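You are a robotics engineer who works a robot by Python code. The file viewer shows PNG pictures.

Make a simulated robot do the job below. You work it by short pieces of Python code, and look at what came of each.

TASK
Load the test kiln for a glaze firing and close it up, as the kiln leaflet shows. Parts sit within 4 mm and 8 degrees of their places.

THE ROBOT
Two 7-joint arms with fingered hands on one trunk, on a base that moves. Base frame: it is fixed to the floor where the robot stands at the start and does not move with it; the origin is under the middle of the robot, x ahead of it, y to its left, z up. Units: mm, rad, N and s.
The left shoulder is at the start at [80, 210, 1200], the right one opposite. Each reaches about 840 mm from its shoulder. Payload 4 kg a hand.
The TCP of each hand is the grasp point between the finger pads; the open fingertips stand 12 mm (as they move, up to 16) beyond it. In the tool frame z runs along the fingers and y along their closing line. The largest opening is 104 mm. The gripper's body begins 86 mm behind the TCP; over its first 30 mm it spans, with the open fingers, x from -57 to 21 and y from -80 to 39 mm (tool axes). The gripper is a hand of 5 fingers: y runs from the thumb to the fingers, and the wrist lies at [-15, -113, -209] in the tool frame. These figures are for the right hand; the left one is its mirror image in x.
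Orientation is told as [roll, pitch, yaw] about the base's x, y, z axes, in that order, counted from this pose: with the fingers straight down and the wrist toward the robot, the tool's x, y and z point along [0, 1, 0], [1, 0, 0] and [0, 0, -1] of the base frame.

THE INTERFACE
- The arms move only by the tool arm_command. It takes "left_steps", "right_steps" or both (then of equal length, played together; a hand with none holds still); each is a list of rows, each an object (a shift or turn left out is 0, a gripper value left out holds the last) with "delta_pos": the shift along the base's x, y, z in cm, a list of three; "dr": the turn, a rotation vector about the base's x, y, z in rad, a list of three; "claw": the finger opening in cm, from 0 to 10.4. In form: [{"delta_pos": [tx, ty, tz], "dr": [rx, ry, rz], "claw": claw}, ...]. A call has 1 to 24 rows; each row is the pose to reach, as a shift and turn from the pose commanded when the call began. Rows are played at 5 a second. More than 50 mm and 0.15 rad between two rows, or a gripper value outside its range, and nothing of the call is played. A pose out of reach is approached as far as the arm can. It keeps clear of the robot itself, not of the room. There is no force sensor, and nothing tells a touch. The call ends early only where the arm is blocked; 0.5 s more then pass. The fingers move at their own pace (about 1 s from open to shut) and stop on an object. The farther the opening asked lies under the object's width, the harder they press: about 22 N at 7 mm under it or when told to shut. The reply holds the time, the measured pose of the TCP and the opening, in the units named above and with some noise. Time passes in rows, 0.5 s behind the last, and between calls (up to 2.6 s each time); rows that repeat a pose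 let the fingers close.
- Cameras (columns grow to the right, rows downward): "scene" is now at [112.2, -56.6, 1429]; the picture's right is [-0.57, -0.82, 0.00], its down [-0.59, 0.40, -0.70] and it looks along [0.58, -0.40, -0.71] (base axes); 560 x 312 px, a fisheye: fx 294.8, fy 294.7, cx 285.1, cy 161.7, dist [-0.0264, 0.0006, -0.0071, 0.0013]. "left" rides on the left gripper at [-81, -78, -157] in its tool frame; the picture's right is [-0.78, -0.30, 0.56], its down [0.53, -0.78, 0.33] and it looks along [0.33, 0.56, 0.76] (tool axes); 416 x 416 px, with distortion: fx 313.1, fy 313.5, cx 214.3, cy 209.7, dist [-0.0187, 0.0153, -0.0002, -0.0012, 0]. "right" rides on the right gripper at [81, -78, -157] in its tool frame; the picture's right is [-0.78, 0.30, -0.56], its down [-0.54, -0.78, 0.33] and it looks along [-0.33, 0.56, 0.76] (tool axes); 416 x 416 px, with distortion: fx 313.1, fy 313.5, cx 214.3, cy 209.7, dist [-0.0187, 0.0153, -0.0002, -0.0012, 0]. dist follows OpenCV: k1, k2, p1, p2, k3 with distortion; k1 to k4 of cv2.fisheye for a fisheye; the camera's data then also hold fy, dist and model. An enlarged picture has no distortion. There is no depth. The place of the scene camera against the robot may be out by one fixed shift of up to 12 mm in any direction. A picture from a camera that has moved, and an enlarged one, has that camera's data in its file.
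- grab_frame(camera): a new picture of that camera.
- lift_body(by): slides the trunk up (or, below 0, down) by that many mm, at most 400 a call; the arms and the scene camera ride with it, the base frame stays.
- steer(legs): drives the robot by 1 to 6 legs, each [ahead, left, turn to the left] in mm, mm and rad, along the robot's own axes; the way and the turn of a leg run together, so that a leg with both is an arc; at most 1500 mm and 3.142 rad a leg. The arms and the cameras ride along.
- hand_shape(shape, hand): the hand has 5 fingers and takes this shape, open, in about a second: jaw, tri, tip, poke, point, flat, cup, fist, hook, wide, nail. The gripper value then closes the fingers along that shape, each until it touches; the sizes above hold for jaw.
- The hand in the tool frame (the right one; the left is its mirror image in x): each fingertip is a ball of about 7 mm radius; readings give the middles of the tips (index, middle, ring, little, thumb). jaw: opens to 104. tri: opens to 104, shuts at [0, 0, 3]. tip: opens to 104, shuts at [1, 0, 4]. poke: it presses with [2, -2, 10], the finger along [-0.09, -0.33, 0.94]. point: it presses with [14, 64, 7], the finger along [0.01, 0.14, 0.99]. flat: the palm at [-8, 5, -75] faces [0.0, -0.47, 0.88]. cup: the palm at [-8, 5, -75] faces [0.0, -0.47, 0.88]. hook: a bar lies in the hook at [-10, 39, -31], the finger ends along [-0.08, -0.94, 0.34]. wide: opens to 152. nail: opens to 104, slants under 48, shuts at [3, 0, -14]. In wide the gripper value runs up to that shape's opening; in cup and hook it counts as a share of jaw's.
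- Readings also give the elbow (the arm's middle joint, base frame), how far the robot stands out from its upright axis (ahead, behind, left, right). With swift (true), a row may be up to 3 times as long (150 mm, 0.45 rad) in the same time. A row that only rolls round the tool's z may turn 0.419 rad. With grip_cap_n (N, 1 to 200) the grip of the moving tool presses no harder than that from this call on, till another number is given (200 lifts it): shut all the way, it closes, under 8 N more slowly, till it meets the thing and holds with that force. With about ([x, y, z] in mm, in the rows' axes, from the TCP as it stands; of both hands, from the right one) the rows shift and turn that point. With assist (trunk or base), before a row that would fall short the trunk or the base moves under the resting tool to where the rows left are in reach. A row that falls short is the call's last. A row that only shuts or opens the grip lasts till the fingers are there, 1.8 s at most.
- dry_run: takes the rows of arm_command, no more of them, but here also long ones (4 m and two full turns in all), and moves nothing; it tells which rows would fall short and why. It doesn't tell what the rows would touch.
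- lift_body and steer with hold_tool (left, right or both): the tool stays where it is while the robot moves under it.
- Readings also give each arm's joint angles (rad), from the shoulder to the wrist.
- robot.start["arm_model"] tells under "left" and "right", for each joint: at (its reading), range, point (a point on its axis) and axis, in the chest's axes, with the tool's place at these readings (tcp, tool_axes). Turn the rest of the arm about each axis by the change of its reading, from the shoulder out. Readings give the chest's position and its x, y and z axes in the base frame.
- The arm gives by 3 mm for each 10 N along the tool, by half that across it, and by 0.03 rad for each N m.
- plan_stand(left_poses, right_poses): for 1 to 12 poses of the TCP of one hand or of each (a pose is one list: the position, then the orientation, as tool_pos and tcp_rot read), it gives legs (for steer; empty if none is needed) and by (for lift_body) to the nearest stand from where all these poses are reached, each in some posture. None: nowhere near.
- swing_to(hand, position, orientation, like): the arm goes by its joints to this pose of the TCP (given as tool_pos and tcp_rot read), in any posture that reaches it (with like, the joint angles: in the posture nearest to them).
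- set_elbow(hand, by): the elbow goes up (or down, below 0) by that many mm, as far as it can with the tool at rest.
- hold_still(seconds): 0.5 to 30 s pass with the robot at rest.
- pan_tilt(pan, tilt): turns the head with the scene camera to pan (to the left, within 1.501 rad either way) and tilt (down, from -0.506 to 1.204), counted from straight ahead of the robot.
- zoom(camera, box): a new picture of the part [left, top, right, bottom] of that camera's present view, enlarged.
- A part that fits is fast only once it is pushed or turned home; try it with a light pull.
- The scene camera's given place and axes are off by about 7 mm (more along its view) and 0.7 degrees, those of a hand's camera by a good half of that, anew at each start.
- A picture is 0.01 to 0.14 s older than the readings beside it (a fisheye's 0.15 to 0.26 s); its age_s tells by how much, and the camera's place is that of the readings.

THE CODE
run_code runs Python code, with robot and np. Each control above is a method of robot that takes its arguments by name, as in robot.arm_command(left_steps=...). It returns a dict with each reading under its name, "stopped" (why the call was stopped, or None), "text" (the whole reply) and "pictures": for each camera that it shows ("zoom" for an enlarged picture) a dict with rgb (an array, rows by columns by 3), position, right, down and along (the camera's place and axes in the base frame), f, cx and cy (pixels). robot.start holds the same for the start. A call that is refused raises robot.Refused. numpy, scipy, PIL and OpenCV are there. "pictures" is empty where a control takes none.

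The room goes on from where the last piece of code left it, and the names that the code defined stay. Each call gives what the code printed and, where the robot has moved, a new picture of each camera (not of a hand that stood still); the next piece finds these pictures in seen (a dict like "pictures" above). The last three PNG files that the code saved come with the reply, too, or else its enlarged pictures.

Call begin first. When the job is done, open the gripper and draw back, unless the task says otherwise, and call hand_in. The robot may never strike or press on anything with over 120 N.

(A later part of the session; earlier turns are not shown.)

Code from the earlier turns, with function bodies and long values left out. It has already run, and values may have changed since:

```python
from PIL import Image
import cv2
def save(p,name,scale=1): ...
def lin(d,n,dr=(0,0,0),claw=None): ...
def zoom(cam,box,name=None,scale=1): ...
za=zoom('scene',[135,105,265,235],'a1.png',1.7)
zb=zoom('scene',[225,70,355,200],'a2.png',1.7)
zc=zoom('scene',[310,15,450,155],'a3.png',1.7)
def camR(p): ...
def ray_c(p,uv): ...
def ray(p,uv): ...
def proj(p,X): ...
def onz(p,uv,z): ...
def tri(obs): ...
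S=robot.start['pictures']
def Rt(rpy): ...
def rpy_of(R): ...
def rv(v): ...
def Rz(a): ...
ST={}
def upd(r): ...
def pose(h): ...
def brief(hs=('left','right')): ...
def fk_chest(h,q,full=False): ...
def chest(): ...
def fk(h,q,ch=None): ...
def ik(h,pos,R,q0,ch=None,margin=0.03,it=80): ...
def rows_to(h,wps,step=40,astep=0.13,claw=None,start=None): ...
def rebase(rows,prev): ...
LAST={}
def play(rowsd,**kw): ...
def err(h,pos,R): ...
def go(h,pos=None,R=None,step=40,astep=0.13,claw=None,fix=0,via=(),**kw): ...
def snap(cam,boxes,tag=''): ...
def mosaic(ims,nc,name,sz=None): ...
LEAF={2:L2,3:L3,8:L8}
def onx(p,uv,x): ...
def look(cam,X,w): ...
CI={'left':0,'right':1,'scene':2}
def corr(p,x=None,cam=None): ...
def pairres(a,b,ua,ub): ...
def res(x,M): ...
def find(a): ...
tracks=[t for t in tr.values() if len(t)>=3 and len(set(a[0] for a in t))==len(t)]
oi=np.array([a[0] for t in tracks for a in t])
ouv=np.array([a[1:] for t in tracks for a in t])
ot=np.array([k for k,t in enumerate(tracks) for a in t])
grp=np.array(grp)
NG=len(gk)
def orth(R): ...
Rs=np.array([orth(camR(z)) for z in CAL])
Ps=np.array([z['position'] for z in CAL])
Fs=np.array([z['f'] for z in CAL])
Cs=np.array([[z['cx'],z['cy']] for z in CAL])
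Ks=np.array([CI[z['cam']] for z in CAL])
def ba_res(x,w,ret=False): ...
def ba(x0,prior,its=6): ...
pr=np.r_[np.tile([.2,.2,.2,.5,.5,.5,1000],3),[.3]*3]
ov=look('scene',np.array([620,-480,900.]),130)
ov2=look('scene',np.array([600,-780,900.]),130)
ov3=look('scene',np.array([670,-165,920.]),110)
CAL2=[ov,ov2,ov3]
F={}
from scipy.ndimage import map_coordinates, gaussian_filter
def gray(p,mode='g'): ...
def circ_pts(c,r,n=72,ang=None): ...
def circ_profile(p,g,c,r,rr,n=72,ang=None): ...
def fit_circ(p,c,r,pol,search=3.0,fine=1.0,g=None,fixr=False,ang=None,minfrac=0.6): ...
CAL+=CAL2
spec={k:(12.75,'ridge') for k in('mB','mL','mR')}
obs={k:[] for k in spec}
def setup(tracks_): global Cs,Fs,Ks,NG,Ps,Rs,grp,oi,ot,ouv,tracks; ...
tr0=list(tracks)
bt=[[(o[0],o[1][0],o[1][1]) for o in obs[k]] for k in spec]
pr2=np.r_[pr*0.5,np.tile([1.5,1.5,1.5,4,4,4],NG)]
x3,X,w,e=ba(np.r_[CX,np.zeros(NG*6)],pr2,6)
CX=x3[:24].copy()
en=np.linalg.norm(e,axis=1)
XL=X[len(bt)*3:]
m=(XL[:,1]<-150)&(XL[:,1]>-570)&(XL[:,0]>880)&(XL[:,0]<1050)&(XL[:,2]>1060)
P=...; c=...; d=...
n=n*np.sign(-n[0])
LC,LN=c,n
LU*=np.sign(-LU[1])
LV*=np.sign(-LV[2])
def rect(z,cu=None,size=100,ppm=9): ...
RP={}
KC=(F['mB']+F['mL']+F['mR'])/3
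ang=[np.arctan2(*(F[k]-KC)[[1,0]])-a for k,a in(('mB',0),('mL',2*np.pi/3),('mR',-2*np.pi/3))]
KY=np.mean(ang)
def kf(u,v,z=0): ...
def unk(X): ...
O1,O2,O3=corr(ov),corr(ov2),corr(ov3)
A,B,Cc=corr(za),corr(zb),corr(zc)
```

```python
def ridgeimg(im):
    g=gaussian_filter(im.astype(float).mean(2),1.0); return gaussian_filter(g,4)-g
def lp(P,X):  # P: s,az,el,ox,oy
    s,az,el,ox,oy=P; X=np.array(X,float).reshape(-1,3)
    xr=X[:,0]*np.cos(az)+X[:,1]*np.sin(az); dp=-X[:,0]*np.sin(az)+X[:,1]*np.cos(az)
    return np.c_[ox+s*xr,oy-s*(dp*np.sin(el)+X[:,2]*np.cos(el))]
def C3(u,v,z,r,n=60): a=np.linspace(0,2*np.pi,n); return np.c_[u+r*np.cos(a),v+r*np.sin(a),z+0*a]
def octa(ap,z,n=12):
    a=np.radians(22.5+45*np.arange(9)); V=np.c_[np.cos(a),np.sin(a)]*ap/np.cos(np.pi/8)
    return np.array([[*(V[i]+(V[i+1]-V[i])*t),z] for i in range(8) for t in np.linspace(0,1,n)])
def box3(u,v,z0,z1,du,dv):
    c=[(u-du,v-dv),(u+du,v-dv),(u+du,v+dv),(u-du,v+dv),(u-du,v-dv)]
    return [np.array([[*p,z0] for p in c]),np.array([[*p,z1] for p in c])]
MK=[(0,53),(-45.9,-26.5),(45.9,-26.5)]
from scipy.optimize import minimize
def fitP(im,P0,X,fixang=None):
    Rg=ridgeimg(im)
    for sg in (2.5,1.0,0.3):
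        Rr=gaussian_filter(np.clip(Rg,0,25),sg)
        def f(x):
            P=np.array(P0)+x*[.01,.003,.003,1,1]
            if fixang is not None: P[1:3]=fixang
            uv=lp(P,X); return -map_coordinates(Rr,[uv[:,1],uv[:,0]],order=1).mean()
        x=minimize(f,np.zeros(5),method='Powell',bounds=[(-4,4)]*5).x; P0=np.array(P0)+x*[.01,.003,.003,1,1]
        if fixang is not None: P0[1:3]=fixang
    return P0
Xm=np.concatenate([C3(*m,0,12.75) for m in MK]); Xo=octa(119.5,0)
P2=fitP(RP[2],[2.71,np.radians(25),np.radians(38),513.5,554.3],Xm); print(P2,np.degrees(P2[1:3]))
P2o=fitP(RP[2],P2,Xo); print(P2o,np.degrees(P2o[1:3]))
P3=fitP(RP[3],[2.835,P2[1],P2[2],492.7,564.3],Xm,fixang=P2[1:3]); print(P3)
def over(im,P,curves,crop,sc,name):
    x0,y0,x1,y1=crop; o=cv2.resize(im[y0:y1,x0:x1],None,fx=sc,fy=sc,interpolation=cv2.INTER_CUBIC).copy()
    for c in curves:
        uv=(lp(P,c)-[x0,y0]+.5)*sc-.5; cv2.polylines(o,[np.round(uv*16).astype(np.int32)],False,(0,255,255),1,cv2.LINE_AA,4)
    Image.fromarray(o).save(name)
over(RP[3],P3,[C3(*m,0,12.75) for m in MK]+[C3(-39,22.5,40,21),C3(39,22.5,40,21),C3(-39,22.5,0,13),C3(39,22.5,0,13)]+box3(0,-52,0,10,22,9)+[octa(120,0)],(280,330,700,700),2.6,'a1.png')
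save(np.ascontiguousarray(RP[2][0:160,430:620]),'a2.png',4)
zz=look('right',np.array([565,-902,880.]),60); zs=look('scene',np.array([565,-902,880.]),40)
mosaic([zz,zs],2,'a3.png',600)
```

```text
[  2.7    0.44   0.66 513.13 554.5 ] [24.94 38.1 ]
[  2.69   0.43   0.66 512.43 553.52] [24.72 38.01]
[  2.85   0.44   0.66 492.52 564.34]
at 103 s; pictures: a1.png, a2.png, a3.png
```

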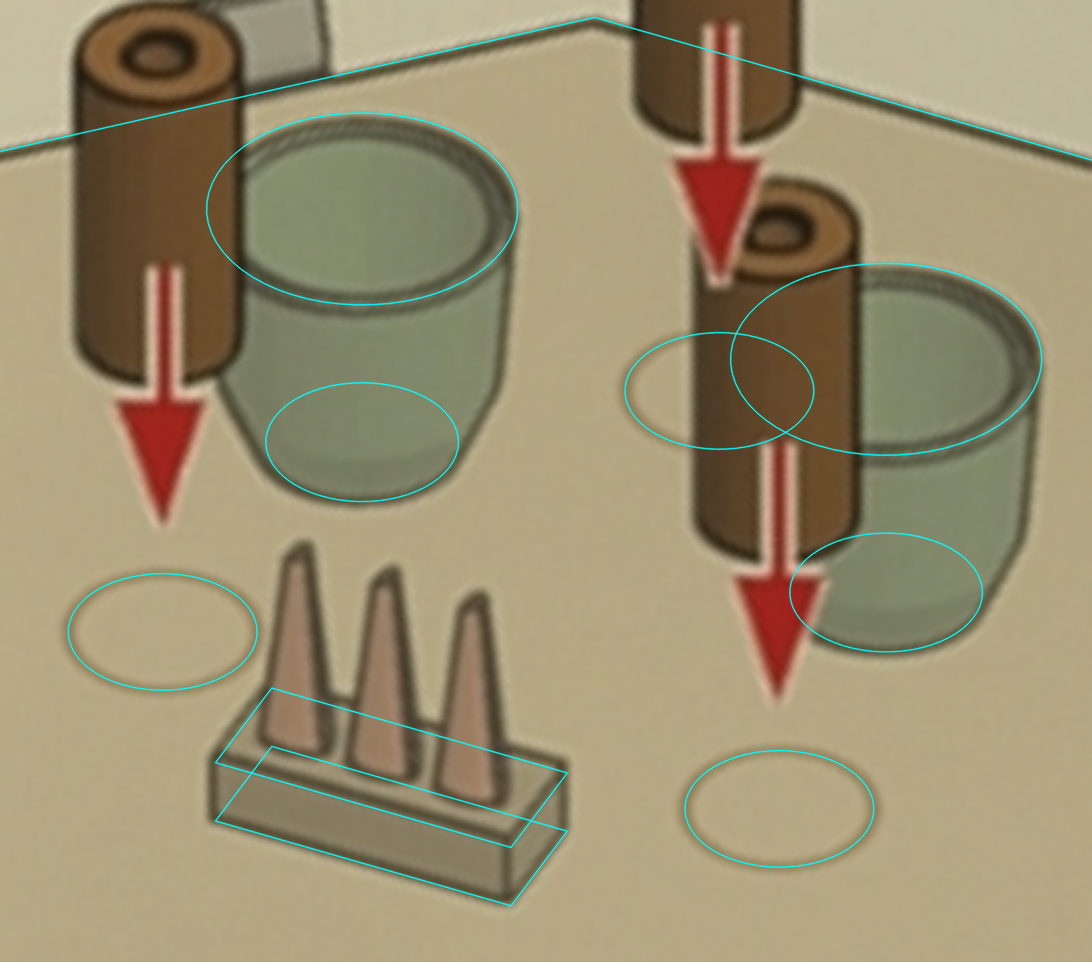

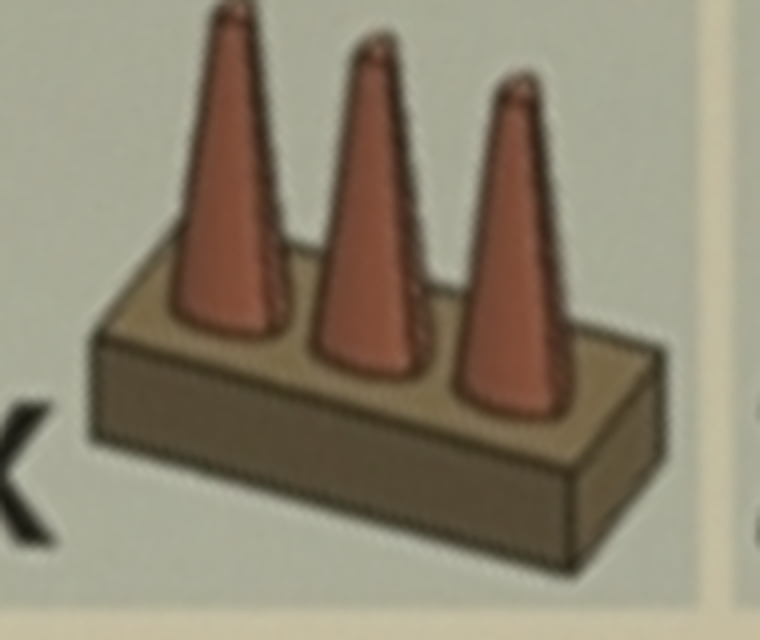

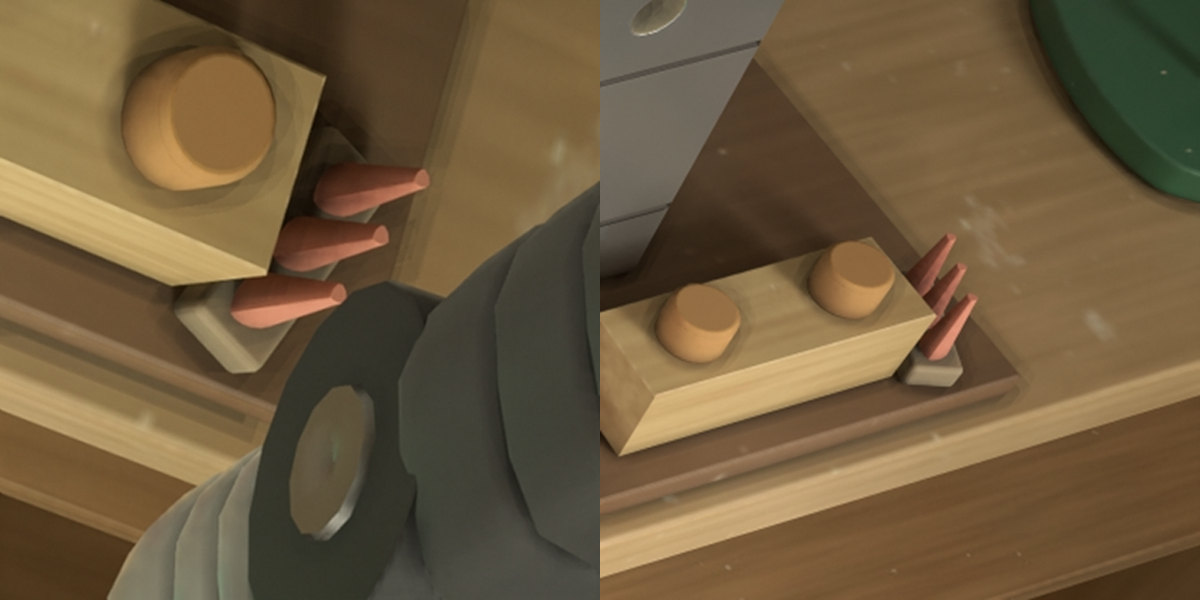

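```python
go('right',(480,-900,1060),Rt((0,0,0)),via=[((470,-880,1220),None)]); upd(robot.hold_still(seconds=0.5)); brief(['right'])
CP=np.array([567,-902,880.])
w1=look('right',CP,80)
go('right',(480,-990,1060),Rt((0,0,0.5))); upd(robot.hold_still(seconds=0.5)); brief(['right'])
w2=look('right',CP,80)
save(w1,'a1.png',2.2);save(w2,'a2.png',2.2)
```

```text
right [476.5, -896.0, 1059.3] [-0.002, -0.003, -0.002] gap 101.4 q [1.669, 0.866, -0.822, 1.518, 1.08, -1.543, -0.583] elb [151.8, -761.3, 1109.1]
t 105.9 base [109.2, -332.3, -0.002] chest [112.3, -333.1, 1314.5] stopped None
STOPPED stopped in row 4 (right hand): the arm was blocked; the commanded pose is now the measured one
t: 106.9
left_tool_pos: [495.9, 2.3, 1228.3]
left_tcp_rot: [0.0, 0.001, -0.006]
left_finger_gap: 101.9
left_shape: tri
left_fingertips: [[-8.4, 57.7, 3.0], [9.5, 59.4, 3.7], [24.6, -6.8, -55.2], [35.8, -7.5, -61.5], [-0.3, -60.1, 1.3]]
left_joint angles: [1.532, 1.473, -0.932, 2.093, 1.48, -1.611, 0.489]
left_elbow: [187.6, 172.7, 1274.4]
right_tool_pos: [478.0, -932.7, 1059.1]
right_tcp_rot: [0.0, 0.011, 0.217]
right_finger_gap: 101.4
right_shape: tri
right_fingertips: [[8.7, 58.6, 2.6], [-8.8, 59.2, 3.7], [-25.2, -7.7, -54.5], [-35.7, -8.1, -62.3], [-0.1, -59.2, 1.7]]
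right_joint angles: [1.
Traceback (most recent call last):
  File "code28", line 5, in <module>
    go('right',(480,-990,1060),Rt((0,0,0.5))); upd(robot.hold_still(seconds=0.5)); brief(['right'])
    ~~^^^^^^^^^^^^^^^^^^^^^^^^^^^^^^^^^^^^^^^
  File "code11", line 67, in go
    if r['stopped']: print(r['text'][:600]); raise RuntimeError('stopped')
                                             ^^^^^^^^^^^^^^^^^^^^^^^^^^^^^
RuntimeError: stopped
at 107 s; pictures: scene, right, 247_zoom.png
```

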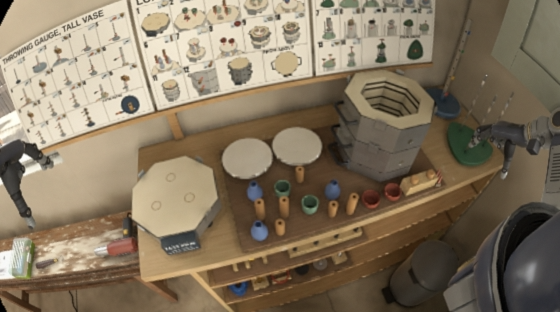

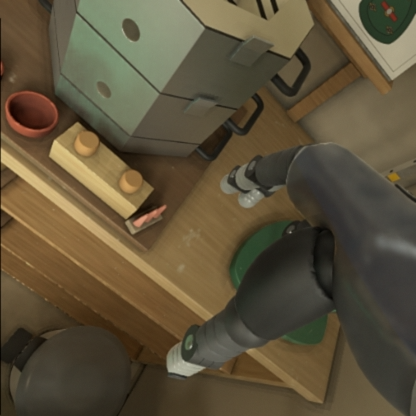

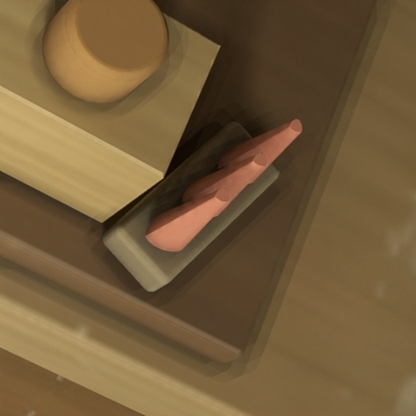

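```python
print(LAST['r']['text'])
P,T,pts=fk('right',ST['right_joint angles']); print(pts)
upd(robot.pan_tilt(pan=-1.2,tilt=0.5))
p=robot.grab_frame(camera='scene')['pictures']['scene']; save(p,'a1.png',2)
```

```text
t: 106.9
left_tool_pos: [495.9, 2.3, 1228.3]
left_tcp_rot: [0.0, 0.001, -0.006]
left_finger_gap: 101.9
left_shape: tri
left_fingertips: [[-8.4, 57.7, 3.0], [9.5, 59.4, 3.7], [24.6, -6.8, -55.2], [35.8, -7.5, -61.5], [-0.3, -60.1, 1.3]]
left_joint angles: [1.532, 1.473, -0.932, 2.093, 1.48, -1.611, 0.489]
left_elbow: [187.6, 172.7, 1274.4]
right_tool_pos: [478.0, -932.7, 1059.1]
right_tcp_rot: [0.0, 0.011, 0.217]
right_finger_gap: 101.4
right_shape: tri
right_fingertips: [[8.7, 58.6, 2.6], [-8.8, 59.2, 3.7], [-25.2, -7.7, -54.5], [-35.7, -8.1, -62.3], [-0.1, -59.2, 1.7]]
right_joint angles: [1.59, 1.004, -0.782, 1.218, 1.225, -1.581, -0.904]
right_elbow: [171.9, -788.2, 1139.4]
right joints allow a turn about the tool's z of: [2.269, -1.222]
trunk travel left (down, up): [-690.0, 150.0]
robot x, y, heading: [109.2, -332.3, -0.002]
stands out: [461.0, 270.0, 575.0, 693.0]
chest position: [111.6, -331.4, 1314.4]
chest axes: [[1.0, -0.0009, -0.0008], [0.0009, 1.0, -0.0011], [0.0008, 0.0011, 1.0]]
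head pan, tilt: [-0.25, 0.899]
stopped in row 4 (right hand): the arm was blocked; the commanded pose is now the measured one
[[ 188.17 -539.19 1385.27]
 [ 188.32 -539.38 1315.27]
 [ 186.88 -615.44 1267.16]
 [ 169.64 -785.   1142.86]
 [ 236.86 -835.35 1193.47]
 [ 369.03 -970.12 1270.76]
 [ 409.7  -961.41 1214.53]]
at 108 s; pictures: scene, a1.png
```

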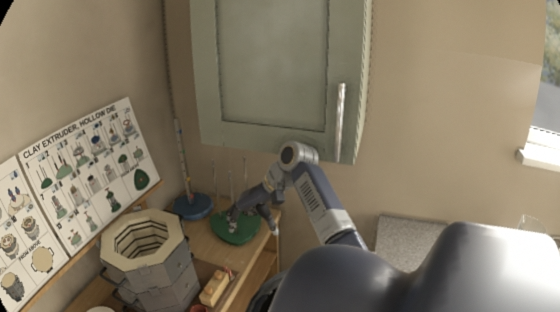

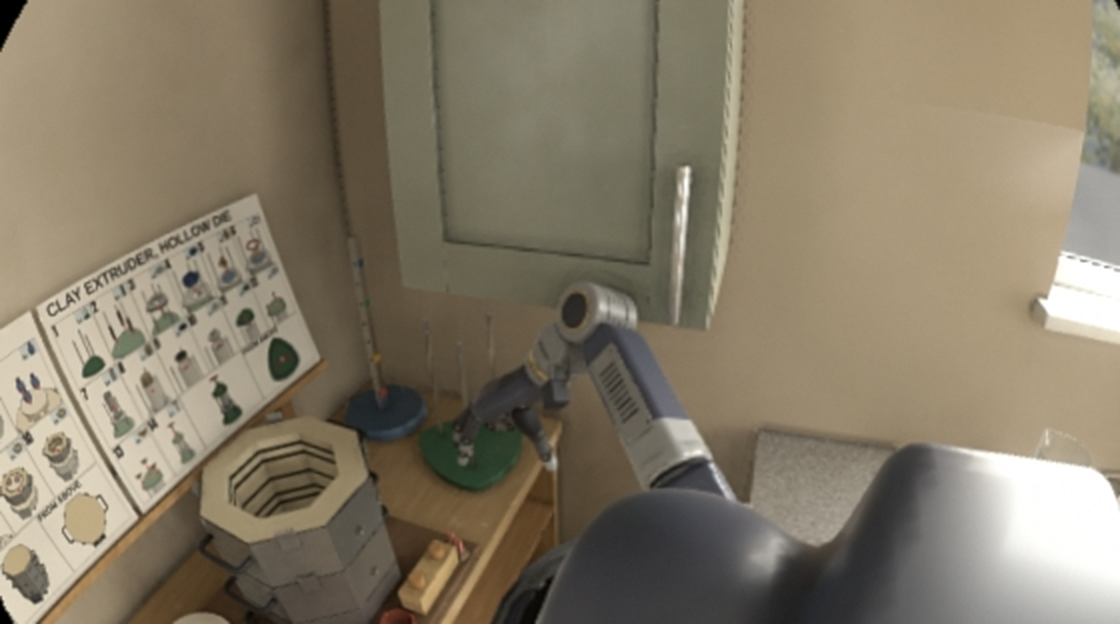

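```python
pa=corr(p,cam='scene')
go('right',(478,-860,1080),Rt((0,0,0)),step=25)
upd(robot.lift_body(by=100))
pb=corr(robot.grab_frame(camera='scene')['pictures']['scene'],cam='scene'); save(pb,'a1.png',2)
p0=corr(S['scene'],cam='scene'); save(p0,'a2.png',2)
brief()
```

```text
left [495.6, 1.5, 1327.6] [0.002, 0.001, -0.006] gap 101.9 q [1.534, 1.471, -0.932, 2.096, 1.478, -1.611, 0.49] elb [185.0, 176.2, 1371.5]
right [478.0, -864.3, 1177.1] [-0.001, -0.001, -0.003] gap 101.4 q [1.669, 0.852, -0.827, 1.651, 1.068, -1.597, -0.471] elb [155.3, -754.4, 1208.8]
t 111.5 base [109.2, -332.3, -0.002] chest [112.4, -332.6, 1415.3] stopped None
at 112 s; pictures: scene, right, left, a1.png, a2.png
```

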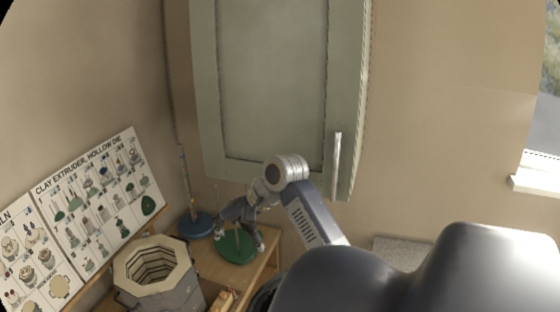

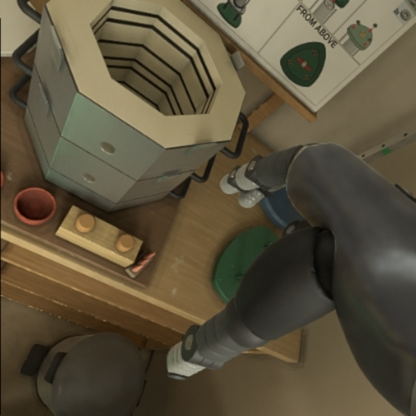

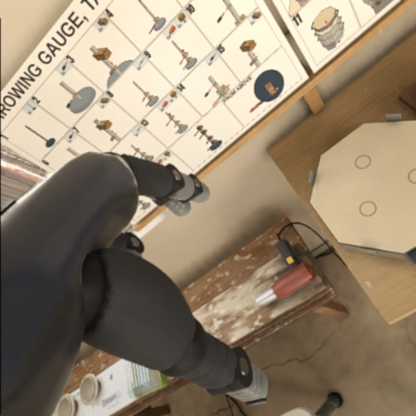

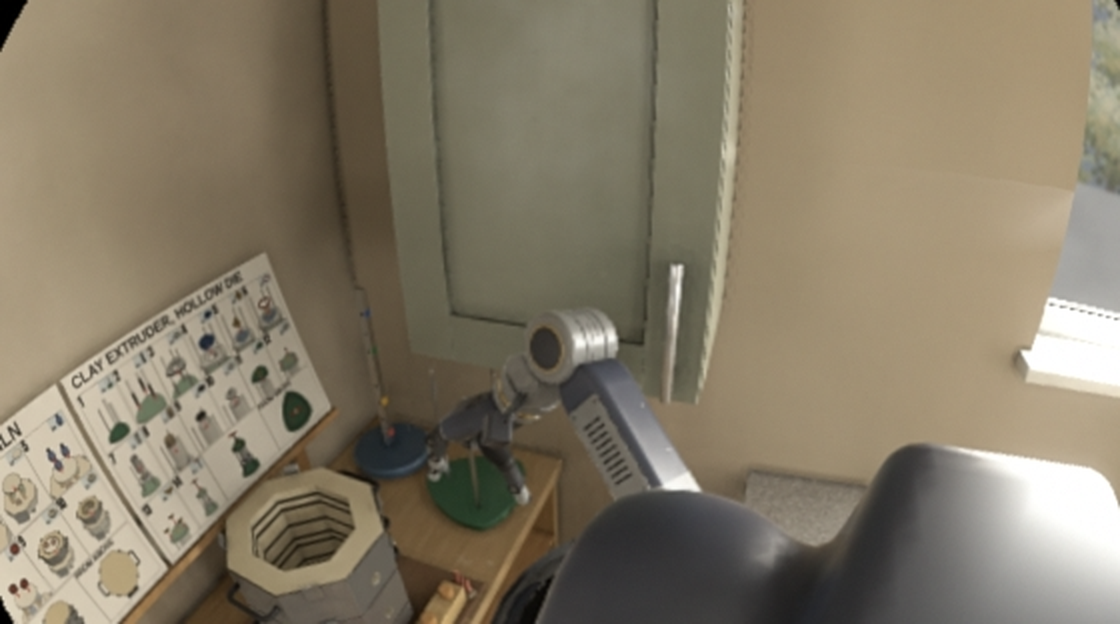

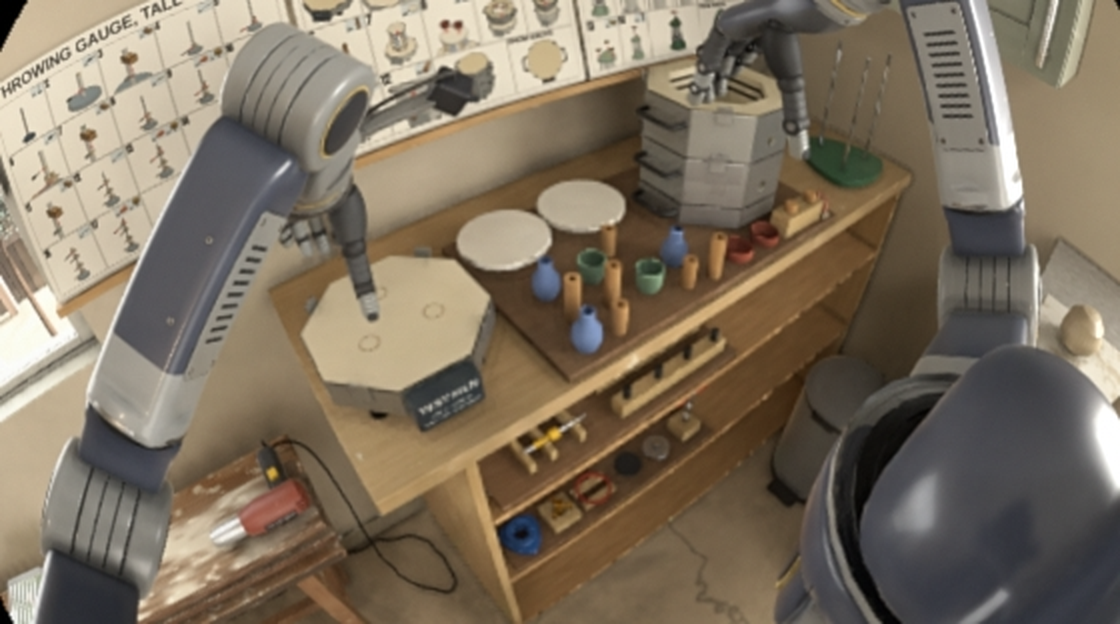

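```python
h=lambda u:np.array(u)/2-.25
print('near corner',tri([(pa,h((708,329))),(pb,h((697,404))),(p0,h((1062,84)))]))
print('far corner',tri([(pa,h((403,287))),(pb,h((411,353)))]))
print('handle top',tri([(pa,h((684,168))),(pb,h((677,266)))]))
print('handle bottom',tri([(pa,h((675,324))),(pb,h((667,402))),(p0,h((1040,66)))]))
print('counter back corner',tri([(pa,h((757,430))),(pb,h((747,473))),(p0,h((1062,238)))]))
upd(robot.lift_body(by=-100))
```

```text
near corner (array([ 253.02, -995.45, 1266.44]), [0.9, 2.7, 3.5])
far corner (array([ 644.34, -977.41, 1258.69]), [0.9, 0.9])
handle top (array([ 287.88, -965.8 , 1445.29]), [0.5, 0.5])
handle bottom (array([ 286.76, -970.43, 1278.23]), [0.6, 0.2, 0.4])
counter back corner (array([  175.36, -1288.67,   926.59]), [2.8, 3.4, 5.2])
at 113 s; pictures: scene, right, left
```

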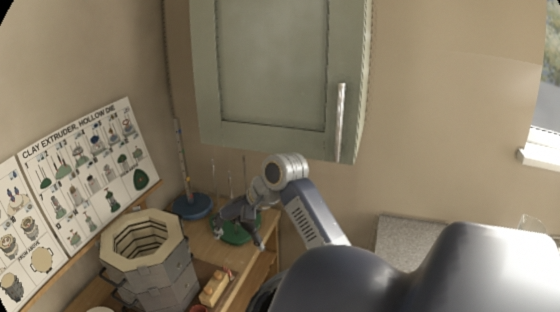

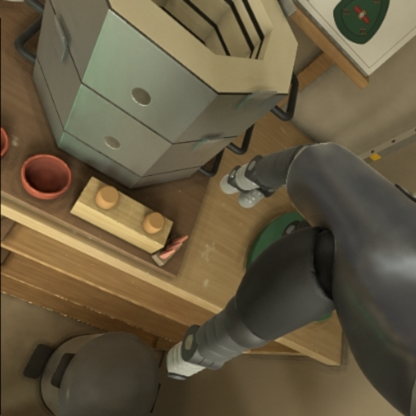

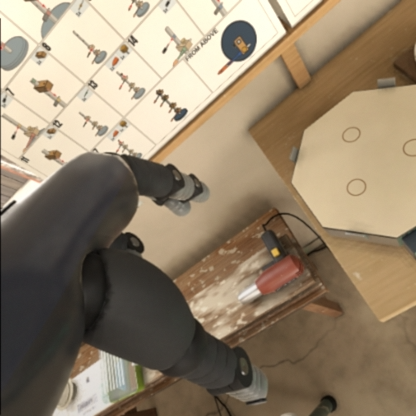

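```python
go('right',(560,-480,1200),Rt((0,0,0)),via=[((480,-780,1180),None),((500,-600,1200),None)],claw=35)
upd(robot.pan_tilt(pan=-0.3,tilt=0.7))
go('left',(520,-150,1080),Rt((-0.9,0,-0.3)),via=[((500,-60,1150),None)],claw=35)
upd(robot.hold_still(seconds=0.5)); brief()
def tips(h):
    p,R=pose(h); return p+np.array(ST[h+'_fingertips'])@R.T
def hand_overlay(z,h,name,sc=2):
    p=corr(z); P,R=pose(h); o=cv2.resize(z['rgb'],None,fx=sc,fy=sc,interpolation=cv2.INTER_CUBIC)
    for t in tips(h):
        uv=(proj(p,t)+.5)*sc-.5; rr=7*p['f']/((t-p['position'])@p['along'])*sc
        cv2.circle(o,tuple(int(a) for a in uv),int(rr),(0,255,255),1,cv2.LINE_AA)
    for k,col in enumerate([(255,0,0),(0,255,0),(0,0,255)]):
        for s_ in range(-5,6):
            uv=(proj(p,P+R[:,k]*10*s_)+.5)*sc-.5; cv2.circle(o,tuple(int(a) for a in uv),2 if s_<=0 else 3,col,-1)
    Image.fromarray(o).save(name)
P,R=pose('right')
hz1=look('left',P+[0,0,50],170); hz2=look('scene',P+[0,0,50],130)
hand_overlay(hz1,'right','a1.png',2.2); hand_overlay(hz2,'right','a2.png',1.7)
print(ST['right_fingertips'])
```

```text
left [518.3, -150.0, 1081.2] [-0.901, -0.005, -0.301] gap 35.9 q [1.531, 0.764, -1.374, 1.812, 1.684, -1.29, 0.103] elb [178.7, 82.7, 1093.9]
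right [558.2, -478.4, 1200.2] [-0.003, -0.001, -0.001] gap 35.1 q [0.791, 1.546, -1.141, 2.065, 1.129, -1.728, 1.129] elb [387.7, -769.9, 1299.8]
t 121.8 base [109.2, -332.3, -0.002] chest [114.2, -330.9, 1314.8] stopped None
[[8.8, 24.3, 4.5], [-9.7, 24.4, 4.0], [-25.2, -7.7, -54.5], [-35.7, -8.1, -62.3], [-0.4, -25.6, 2.6]]
at 122 s; pictures: scene, right, left, a1.png, a2.png
```

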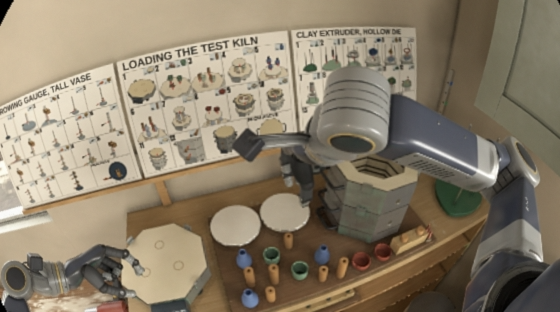

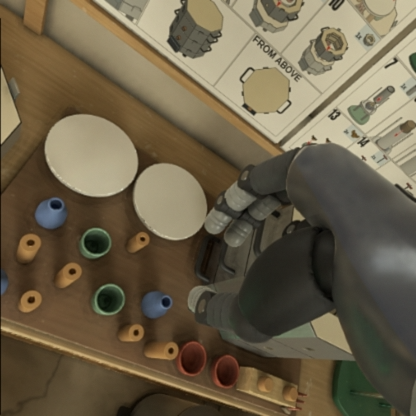

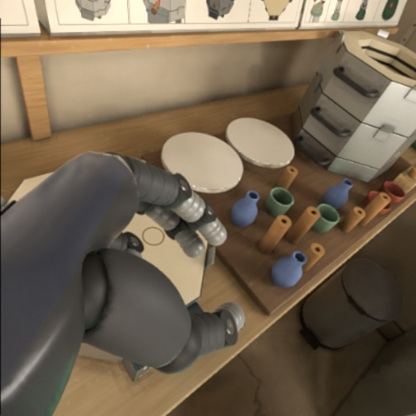

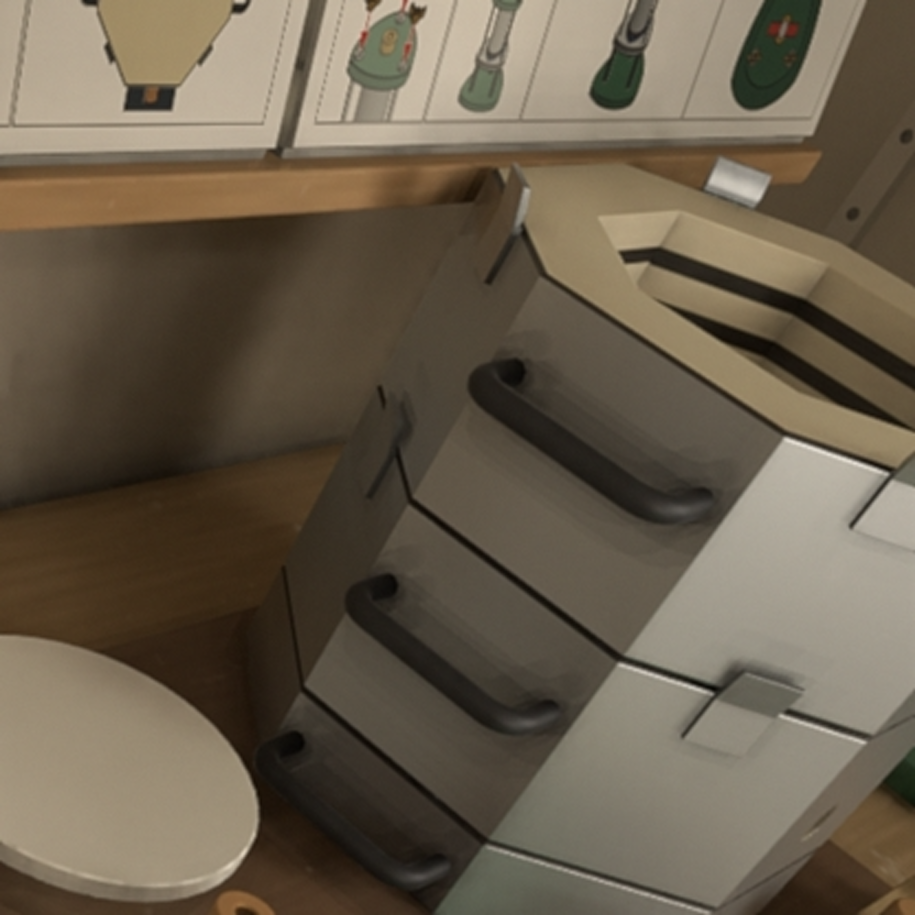

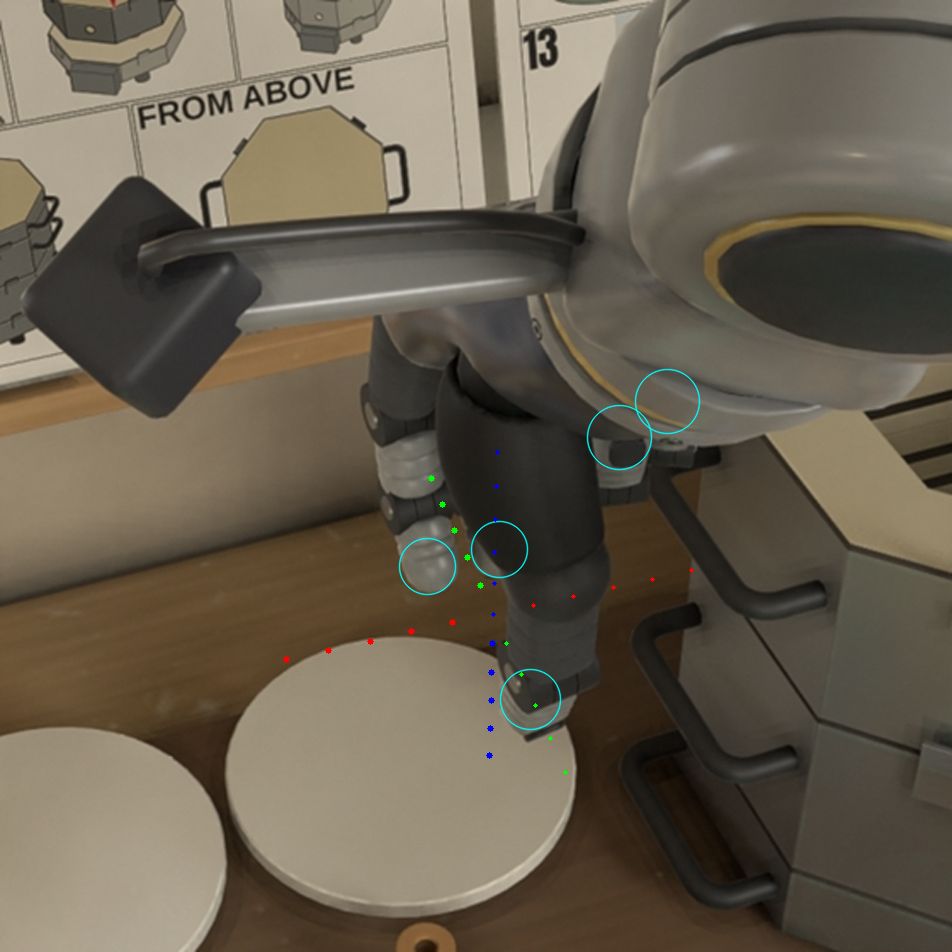

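```python
go('right',(570,-450,1040),Rt((0,0,0)))
go('left',(540,-150,1090),Rt((-1.25,0,-0.3)))
upd(robot.hold_still(seconds=0.5)); brief()
P,R=pose('right')
hz1=look('left',P+[0,0,40],190)
hand_overlay(hz1,'right','a1.png',2.2)
go('right',(570,-450,1040),Rt((0,0,0.9))); upd(robot.hold_still(seconds=0.5))
hz2=look('left',P+[0,0,40],190)
hand_overlay(hz2,'right','a2.png',2.2)
go('right',(570,-450,1040),Rt((0,0,0)))
```

```text
left [541.5, -151.9, 1088.8] [-1.248, 0.009, -0.3] gap 35.9 q [1.426, 0.674, -1.288, 1.555, 1.915, -1.344, 0.04] elb [197.6, 59.9, 1077.1]
right [571.2, -451.4, 1039.8] [0.005, -0.002, -0.001] gap 35.1 q [0.784, 1.215, -1.642, 2.026, 0.607, -1.445, 1.25] elb [377.4, -755.1, 1212.0]
t 125.7 base [109.2, -332.3, -0.002] chest [113.3, -332.3, 1316.8] stopped None
at 130 s; pictures: scene, right, left, a1.png, a2.png
```

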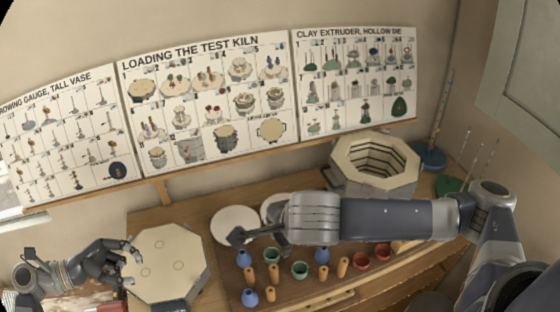

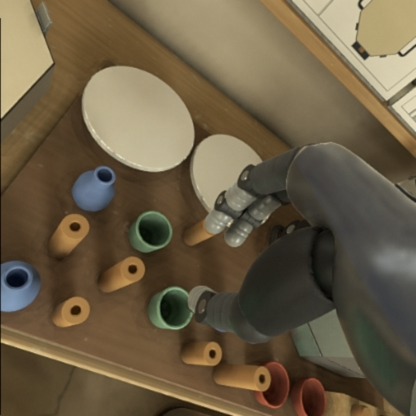

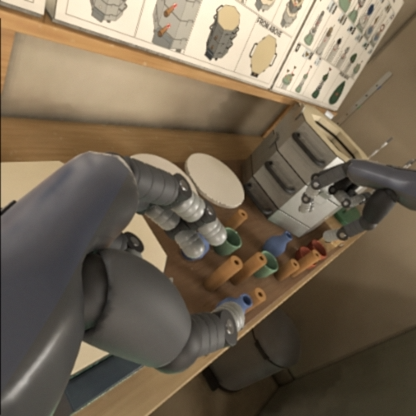

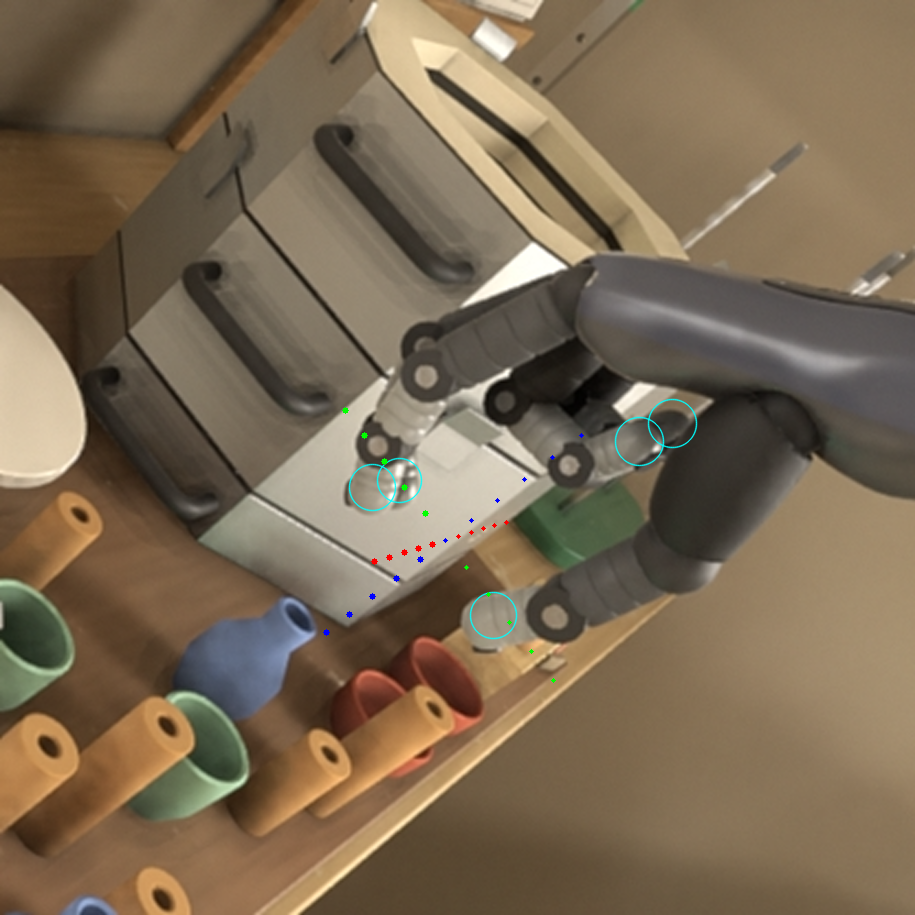

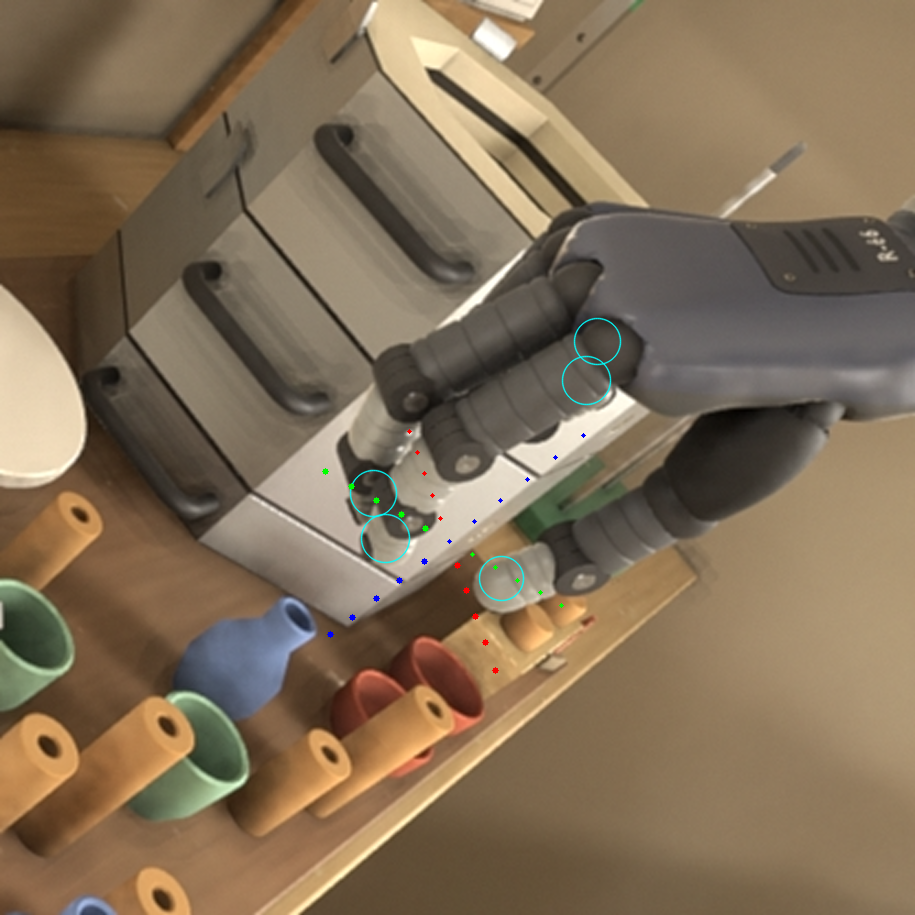

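```python
p=corr(hz1); st=hz1['st']; P=np.array(st['right_tool_pos']); R=Rt(st['right_tcp_rot'])
def intool(uv,x):
    d=R.T@ray(p,np.array(uv)/2.2); o=R.T@(p['position']-P); return o+d*(x-o[0])/d[0]
for nm,uv,x in [('iDIP',(378,443),17),('iPIP',(427,375),18),('iMCP',(590,300),20),('mPIP',(424,342),0),('tIP',(555,613),9),('tMCP',(690,555),4),('tCMC',(780,440),5),('rPIP',(504,400),-18),('rDIP',(570,463),-18),('back',(750,270),10)]:
    print(nm,intool(uv,x))
```

```text
iDIP [17.   31.57 -8.63]
iPIP [ 18.    37.16 -32.95]
iMCP [ 20.    23.4  -79.98]
mPIP [ -0.    49.62 -32.41]
tIP [  9.   -35.81 -15.89]
tMCP [  4.   -43.11 -53.04]
tCMC [  5.   -32.35 -89.01]
rPIP [-18.    24.64 -34.26]
rDIP [-18.    -1.93 -37.47]
back [  10.      5.32 -111.38]
at 130 s; pictures: none, as the robot has not moved
```

```python
ZB=861.4; ZK=KC[2]
def hand_spheres(h,g,shape='tri'):
    t=g/2+7; d=(g-35)
    ch=[[(9,t,4,8),(9,t+7,-9,9),(10,37+.35*d,-33,10.5),(10,24,-80,13)],
        [(-9.5,t,4,8),(-9.5,t+11,-9,9),(-9,49+.3*d,-32,10.5),(-9,28,-80,13)],
        [(-25,-8,-55,8),(-26,-2,-37,9),(-27,25,-34,10),(-27,24,-80,12)],
        [(-36,-8,-62,8),(-40,-2,-46,9),(-44,20,-42,10),(-45,18,-84,12)],
        [(0,-t,2.6,8.5),(0,-t-10.5,-16,10.5),(0,-43-.25*d,-53,14),(0,-32,-89,22)],
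        [(0,5,-92,22),(-35,0,-95,22)],[(-15,-20,-115,38),(-15,-70,-155,42),(-15,-113,-209,62)],[(81,-78,-157,28),(30,-85,-175,16)]]
    out=[]
    for c in ch:
        c=np.array(c,float)
        for a,b in zip(c[:-1],c[1:]):
            n=max(2,int(np.linalg.norm((b-a)[:3])/5)); out+= [a+(b-a)*s for s in np.linspace(0,1,n)]
    out=np.array(out)
    if h=='left': out[:,0]*=-1
    return out
OBJ={}
def put(name,x,y,z0):
    k=name[0]
    prof={'v':[(20,0,38),(15,38,47),(10.2,47,62.3)],'L':[(11,0,72)],'S':[(11,0,48)],'c':[(21,0,38.8)],'b':[(25,0,22)],'H':[(72,0,8)],'p':[(11,0,48)]}[k]
    OBJ[name]=[(x,y,r,z0+a,z0+b) for r,a,b in prof]
for k in ('v1','v2','v3','L1','L2','L3','S1','S2','S3','c1','c2','b1','b2','p1','p2'): put(k,F[k][0],F[k][1],ZB)
put('H2',774,-516,880); put('H1',760,-368,880)
RS=np.array([735,-764.])
OBJ['rings']=[(RS[0],RS[1],131,ZB,1080)]+[(RS[0]+s*38-8*t,RS[1]+t*140,15,ZB,1050) for s in(-1,0,1) for t in(-1,1)]
OBJ['block']=[(568+0.065*(-830-y),y,17,ZB,894) for y in np.arange(-868,-790,8)]
OBJ['kiln']=[(KC[0],KC[1],128,850,ZK)]
def clearance(h,P,R,g,skip=(),detail=False,sph=None):
    s=hand_spheres(h,g) if sph is None else sph; X=np.array(P)+s[:,:3]@R.T; r=s[:,3]; res={}
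    for k,cy in OBJ.items():
        if k in skip: continue
        m=1e9
        for x,y,rr,z0,z1 in cy:
            dr=np.hypot(X[:,0]-x,X[:,1]-y)-rr; dz=np.maximum(z0-X[:,2],X[:,2]-z1)
            d=np.where((dr>0)&(dz>0),np.hypot(dr,dz),np.maximum(dr,dz))-r; m=min(m,d.min())
        res[k]=m
    d=np.maximum(np.maximum(np.array([240,-1400,1255])-X,X-np.array([660,-965,2200])),0); res['cabinet']=(np.linalg.norm(d,axis=1)-r).min()
    res['leaflet']=np.where(X[:,2]>1000,np.maximum((X-LC)@LN,0)-r,999).min()
    k=min(res,key=res.get)
    return res if detail else (round(res[k],1),k)
_go=go
def go(h,pos=None,R=None,step=40,astep=0.13,claw=None,fix=0,via=(),**kw):
    p0,Ra=pose(h); pos=p0 if pos is None else np.array(pos,float); R=Ra if R is None else R
    for row in rows_to(h,list(via)+[(pos,R)],30,0.1):
        c=clearance(h,p0+10*np.array(row['delta_pos']),rv(row['dr'])@Ra,60,skip=[k for k in OBJ],detail=True)
        if c['cabinet']<15 or c['leaflet']<15: raise RuntimeError(f'guard {c}')
    return _go(h,pos,R,step,astep,claw,fix,via,**kw)
go('left',(500,20,1150),Rt((0,0,0)),via=[((520,-80,1150),Rt((-0.6,0,-0.1)))])
Rp=Rt((0,0,-0.29))
for p_ in [(470,-560,1040),(470,-880,1000),(550,-900,950),(567,-902,874)]: print(p_,clearance('right',p_,Rp,56))
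go('right',(530,-895,960),Rp,via=[((470,-560,1040),None),((470,-870,990),Rp)],claw=56); upd(robot.hold_still(seconds=0.5)); brief()
w3=look('right',CP,110); save(w3,'a1.png',2.2)
```

```text
(470, -560, 1040) (np.float64(100.6), 'L3')
(470, -880, 1000) (np.float64(50.7), 'cabinet')
(550, -900, 950) (np.float64(40.1), 'p2')
(567, -902, 874) (np.float64(18.6), 'block')
left [498.8, 21.7, 1149.4] [-0.002, -0.004, -0.003] gap 35.9 q [1.684, 1.318, -1.208, 2.136, 1.304, -1.401, 0.363] elb [143.4, 160.3, 1230.7]
right [531.9, -895.8, 957.8] [0.002, -0.001, -0.294] gap 54.3 q [1.58, 1.611, -2.171, 1.419, 1.587, -0.342, 0.185] elb [171.0, -842.5, 1333.5]
t 136.8 base [109.2, -332.3, -0.002] chest [112.5, -333.3, 1310.8] stopped None
at 137 s; pictures: scene, right, left, a1.png
```

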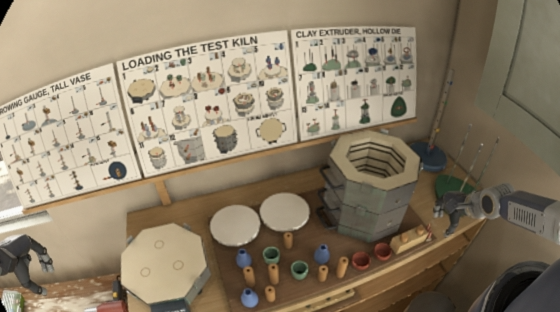

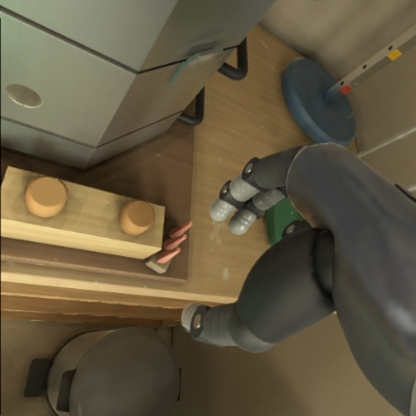

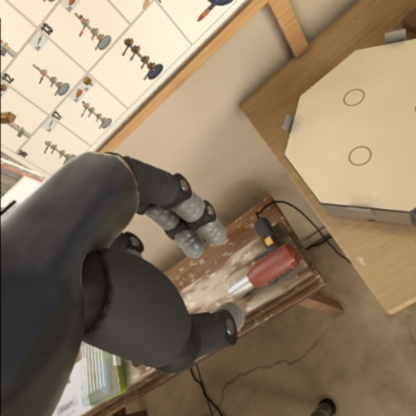

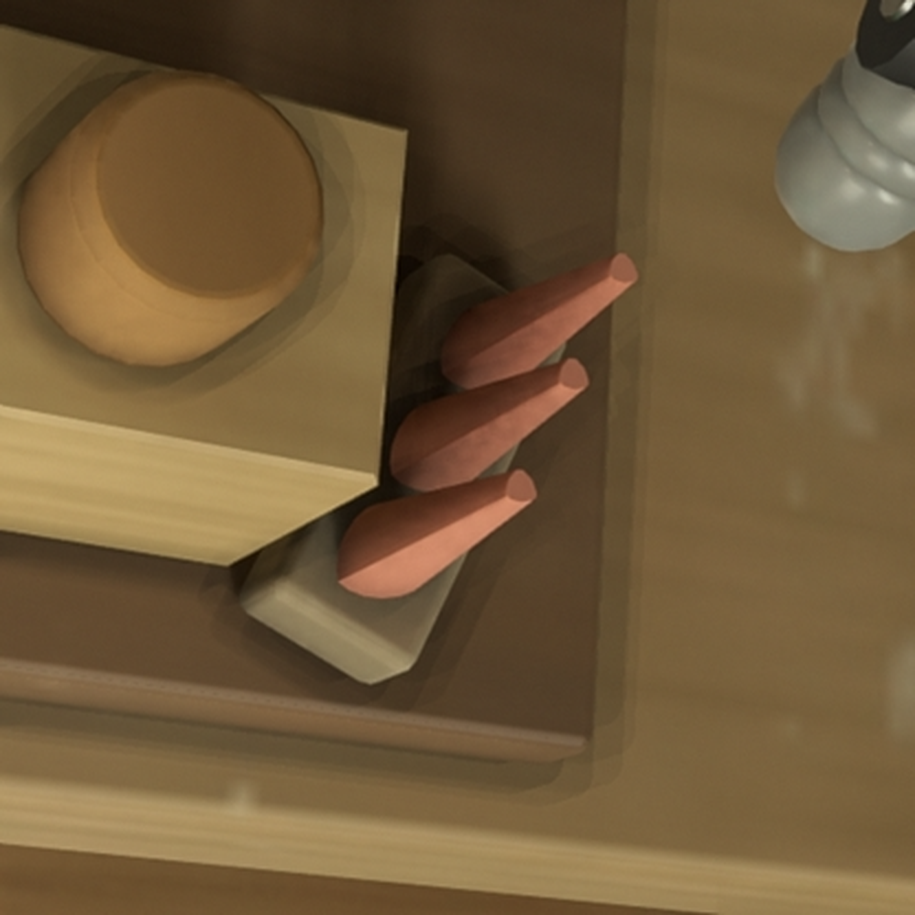

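```python
W3=corr(w3); W1=corr(w1); ZZ=corr(zz); ZS=corr(zs)
T=[]
for a,b,c,d in [((520,486),(222.5,193.5),(338,294),(971-600,297)),((573,375),(260,159),(381,236),(960-600,267)),((623,270),(297,126.5),(421,180),(950-600,237))]:
    X_,e_=tri([(W3,np.array(a)/2.2-.27),(W1,b),(ZZ,np.array(c)*416/600),(ZS,np.array(d)*560/600)]); T.append(X_); print(X_,e_)
T=np.array(T); d=T[2]-T[0]; CPY=np.arctan2(d[1],d[0]); CPC=T.mean(0); print(CPC,np.degrees(CPY))
def draw(z,curves,name=None,sc=2.2,col=(0,255,255)):
    p=z if 'corrd' in z else corr(z); o=cv2.resize(z['rgb'],None,fx=sc,fy=sc,interpolation=cv2.INTER_CUBIC)
    for c in curves:
        uv=(proj(p,np.array(c).reshape(-1,3))+.5)*sc-.5; cv2.polylines(o,[np.round(uv*16).astype(np.int32)],False,col,1,cv2.LINE_AA,4)
    if name: Image.fromarray(o).save(name)
    return o
def packcurves(c,yaw,z0):
    Rr=Rz(yaw); o=np.array([c[0],c[1],z0])
    cs=[b@Rr.T+o for b in box3(0,0,0,11,22,9)]
    for s_ in(-12.5,0,12.5): cs+= [C3(s_,0,11,5.5)@Rr.T+o,C3(s_,0,38,1.5)@Rr.T+o]
    return cs
draw(w3,packcurves(CPC,CPY,ZB),'a1.png'); draw(w1,packcurves(CPC,CPY,ZB),'a2.png')
for uv in [(340,582),(395,483),(443,370)]:
    print(Rz(-CPY)@(onz(W3,np.array(uv)/2.2,ZB+11)-CPC))
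```

```text
[ 552.28 -895.3   902.5 ] [0.6, 0.2, 0.2, 0.4]
[ 564.85 -899.86  901.75] [0.6, 0.1, 0.3, 0.4]
[ 577.32 -904.37  901.31] [0.5, 0.2, 0.0, 0.5]
[ 564.82 -899.84  901.85] -19.92700513202197
[-19.41   2.68 -29.45]
[ -6.99   2.47 -29.45]
[  7.02   3.67 -29.45]
at 137 s; pictures: a1.png, a2.png
```

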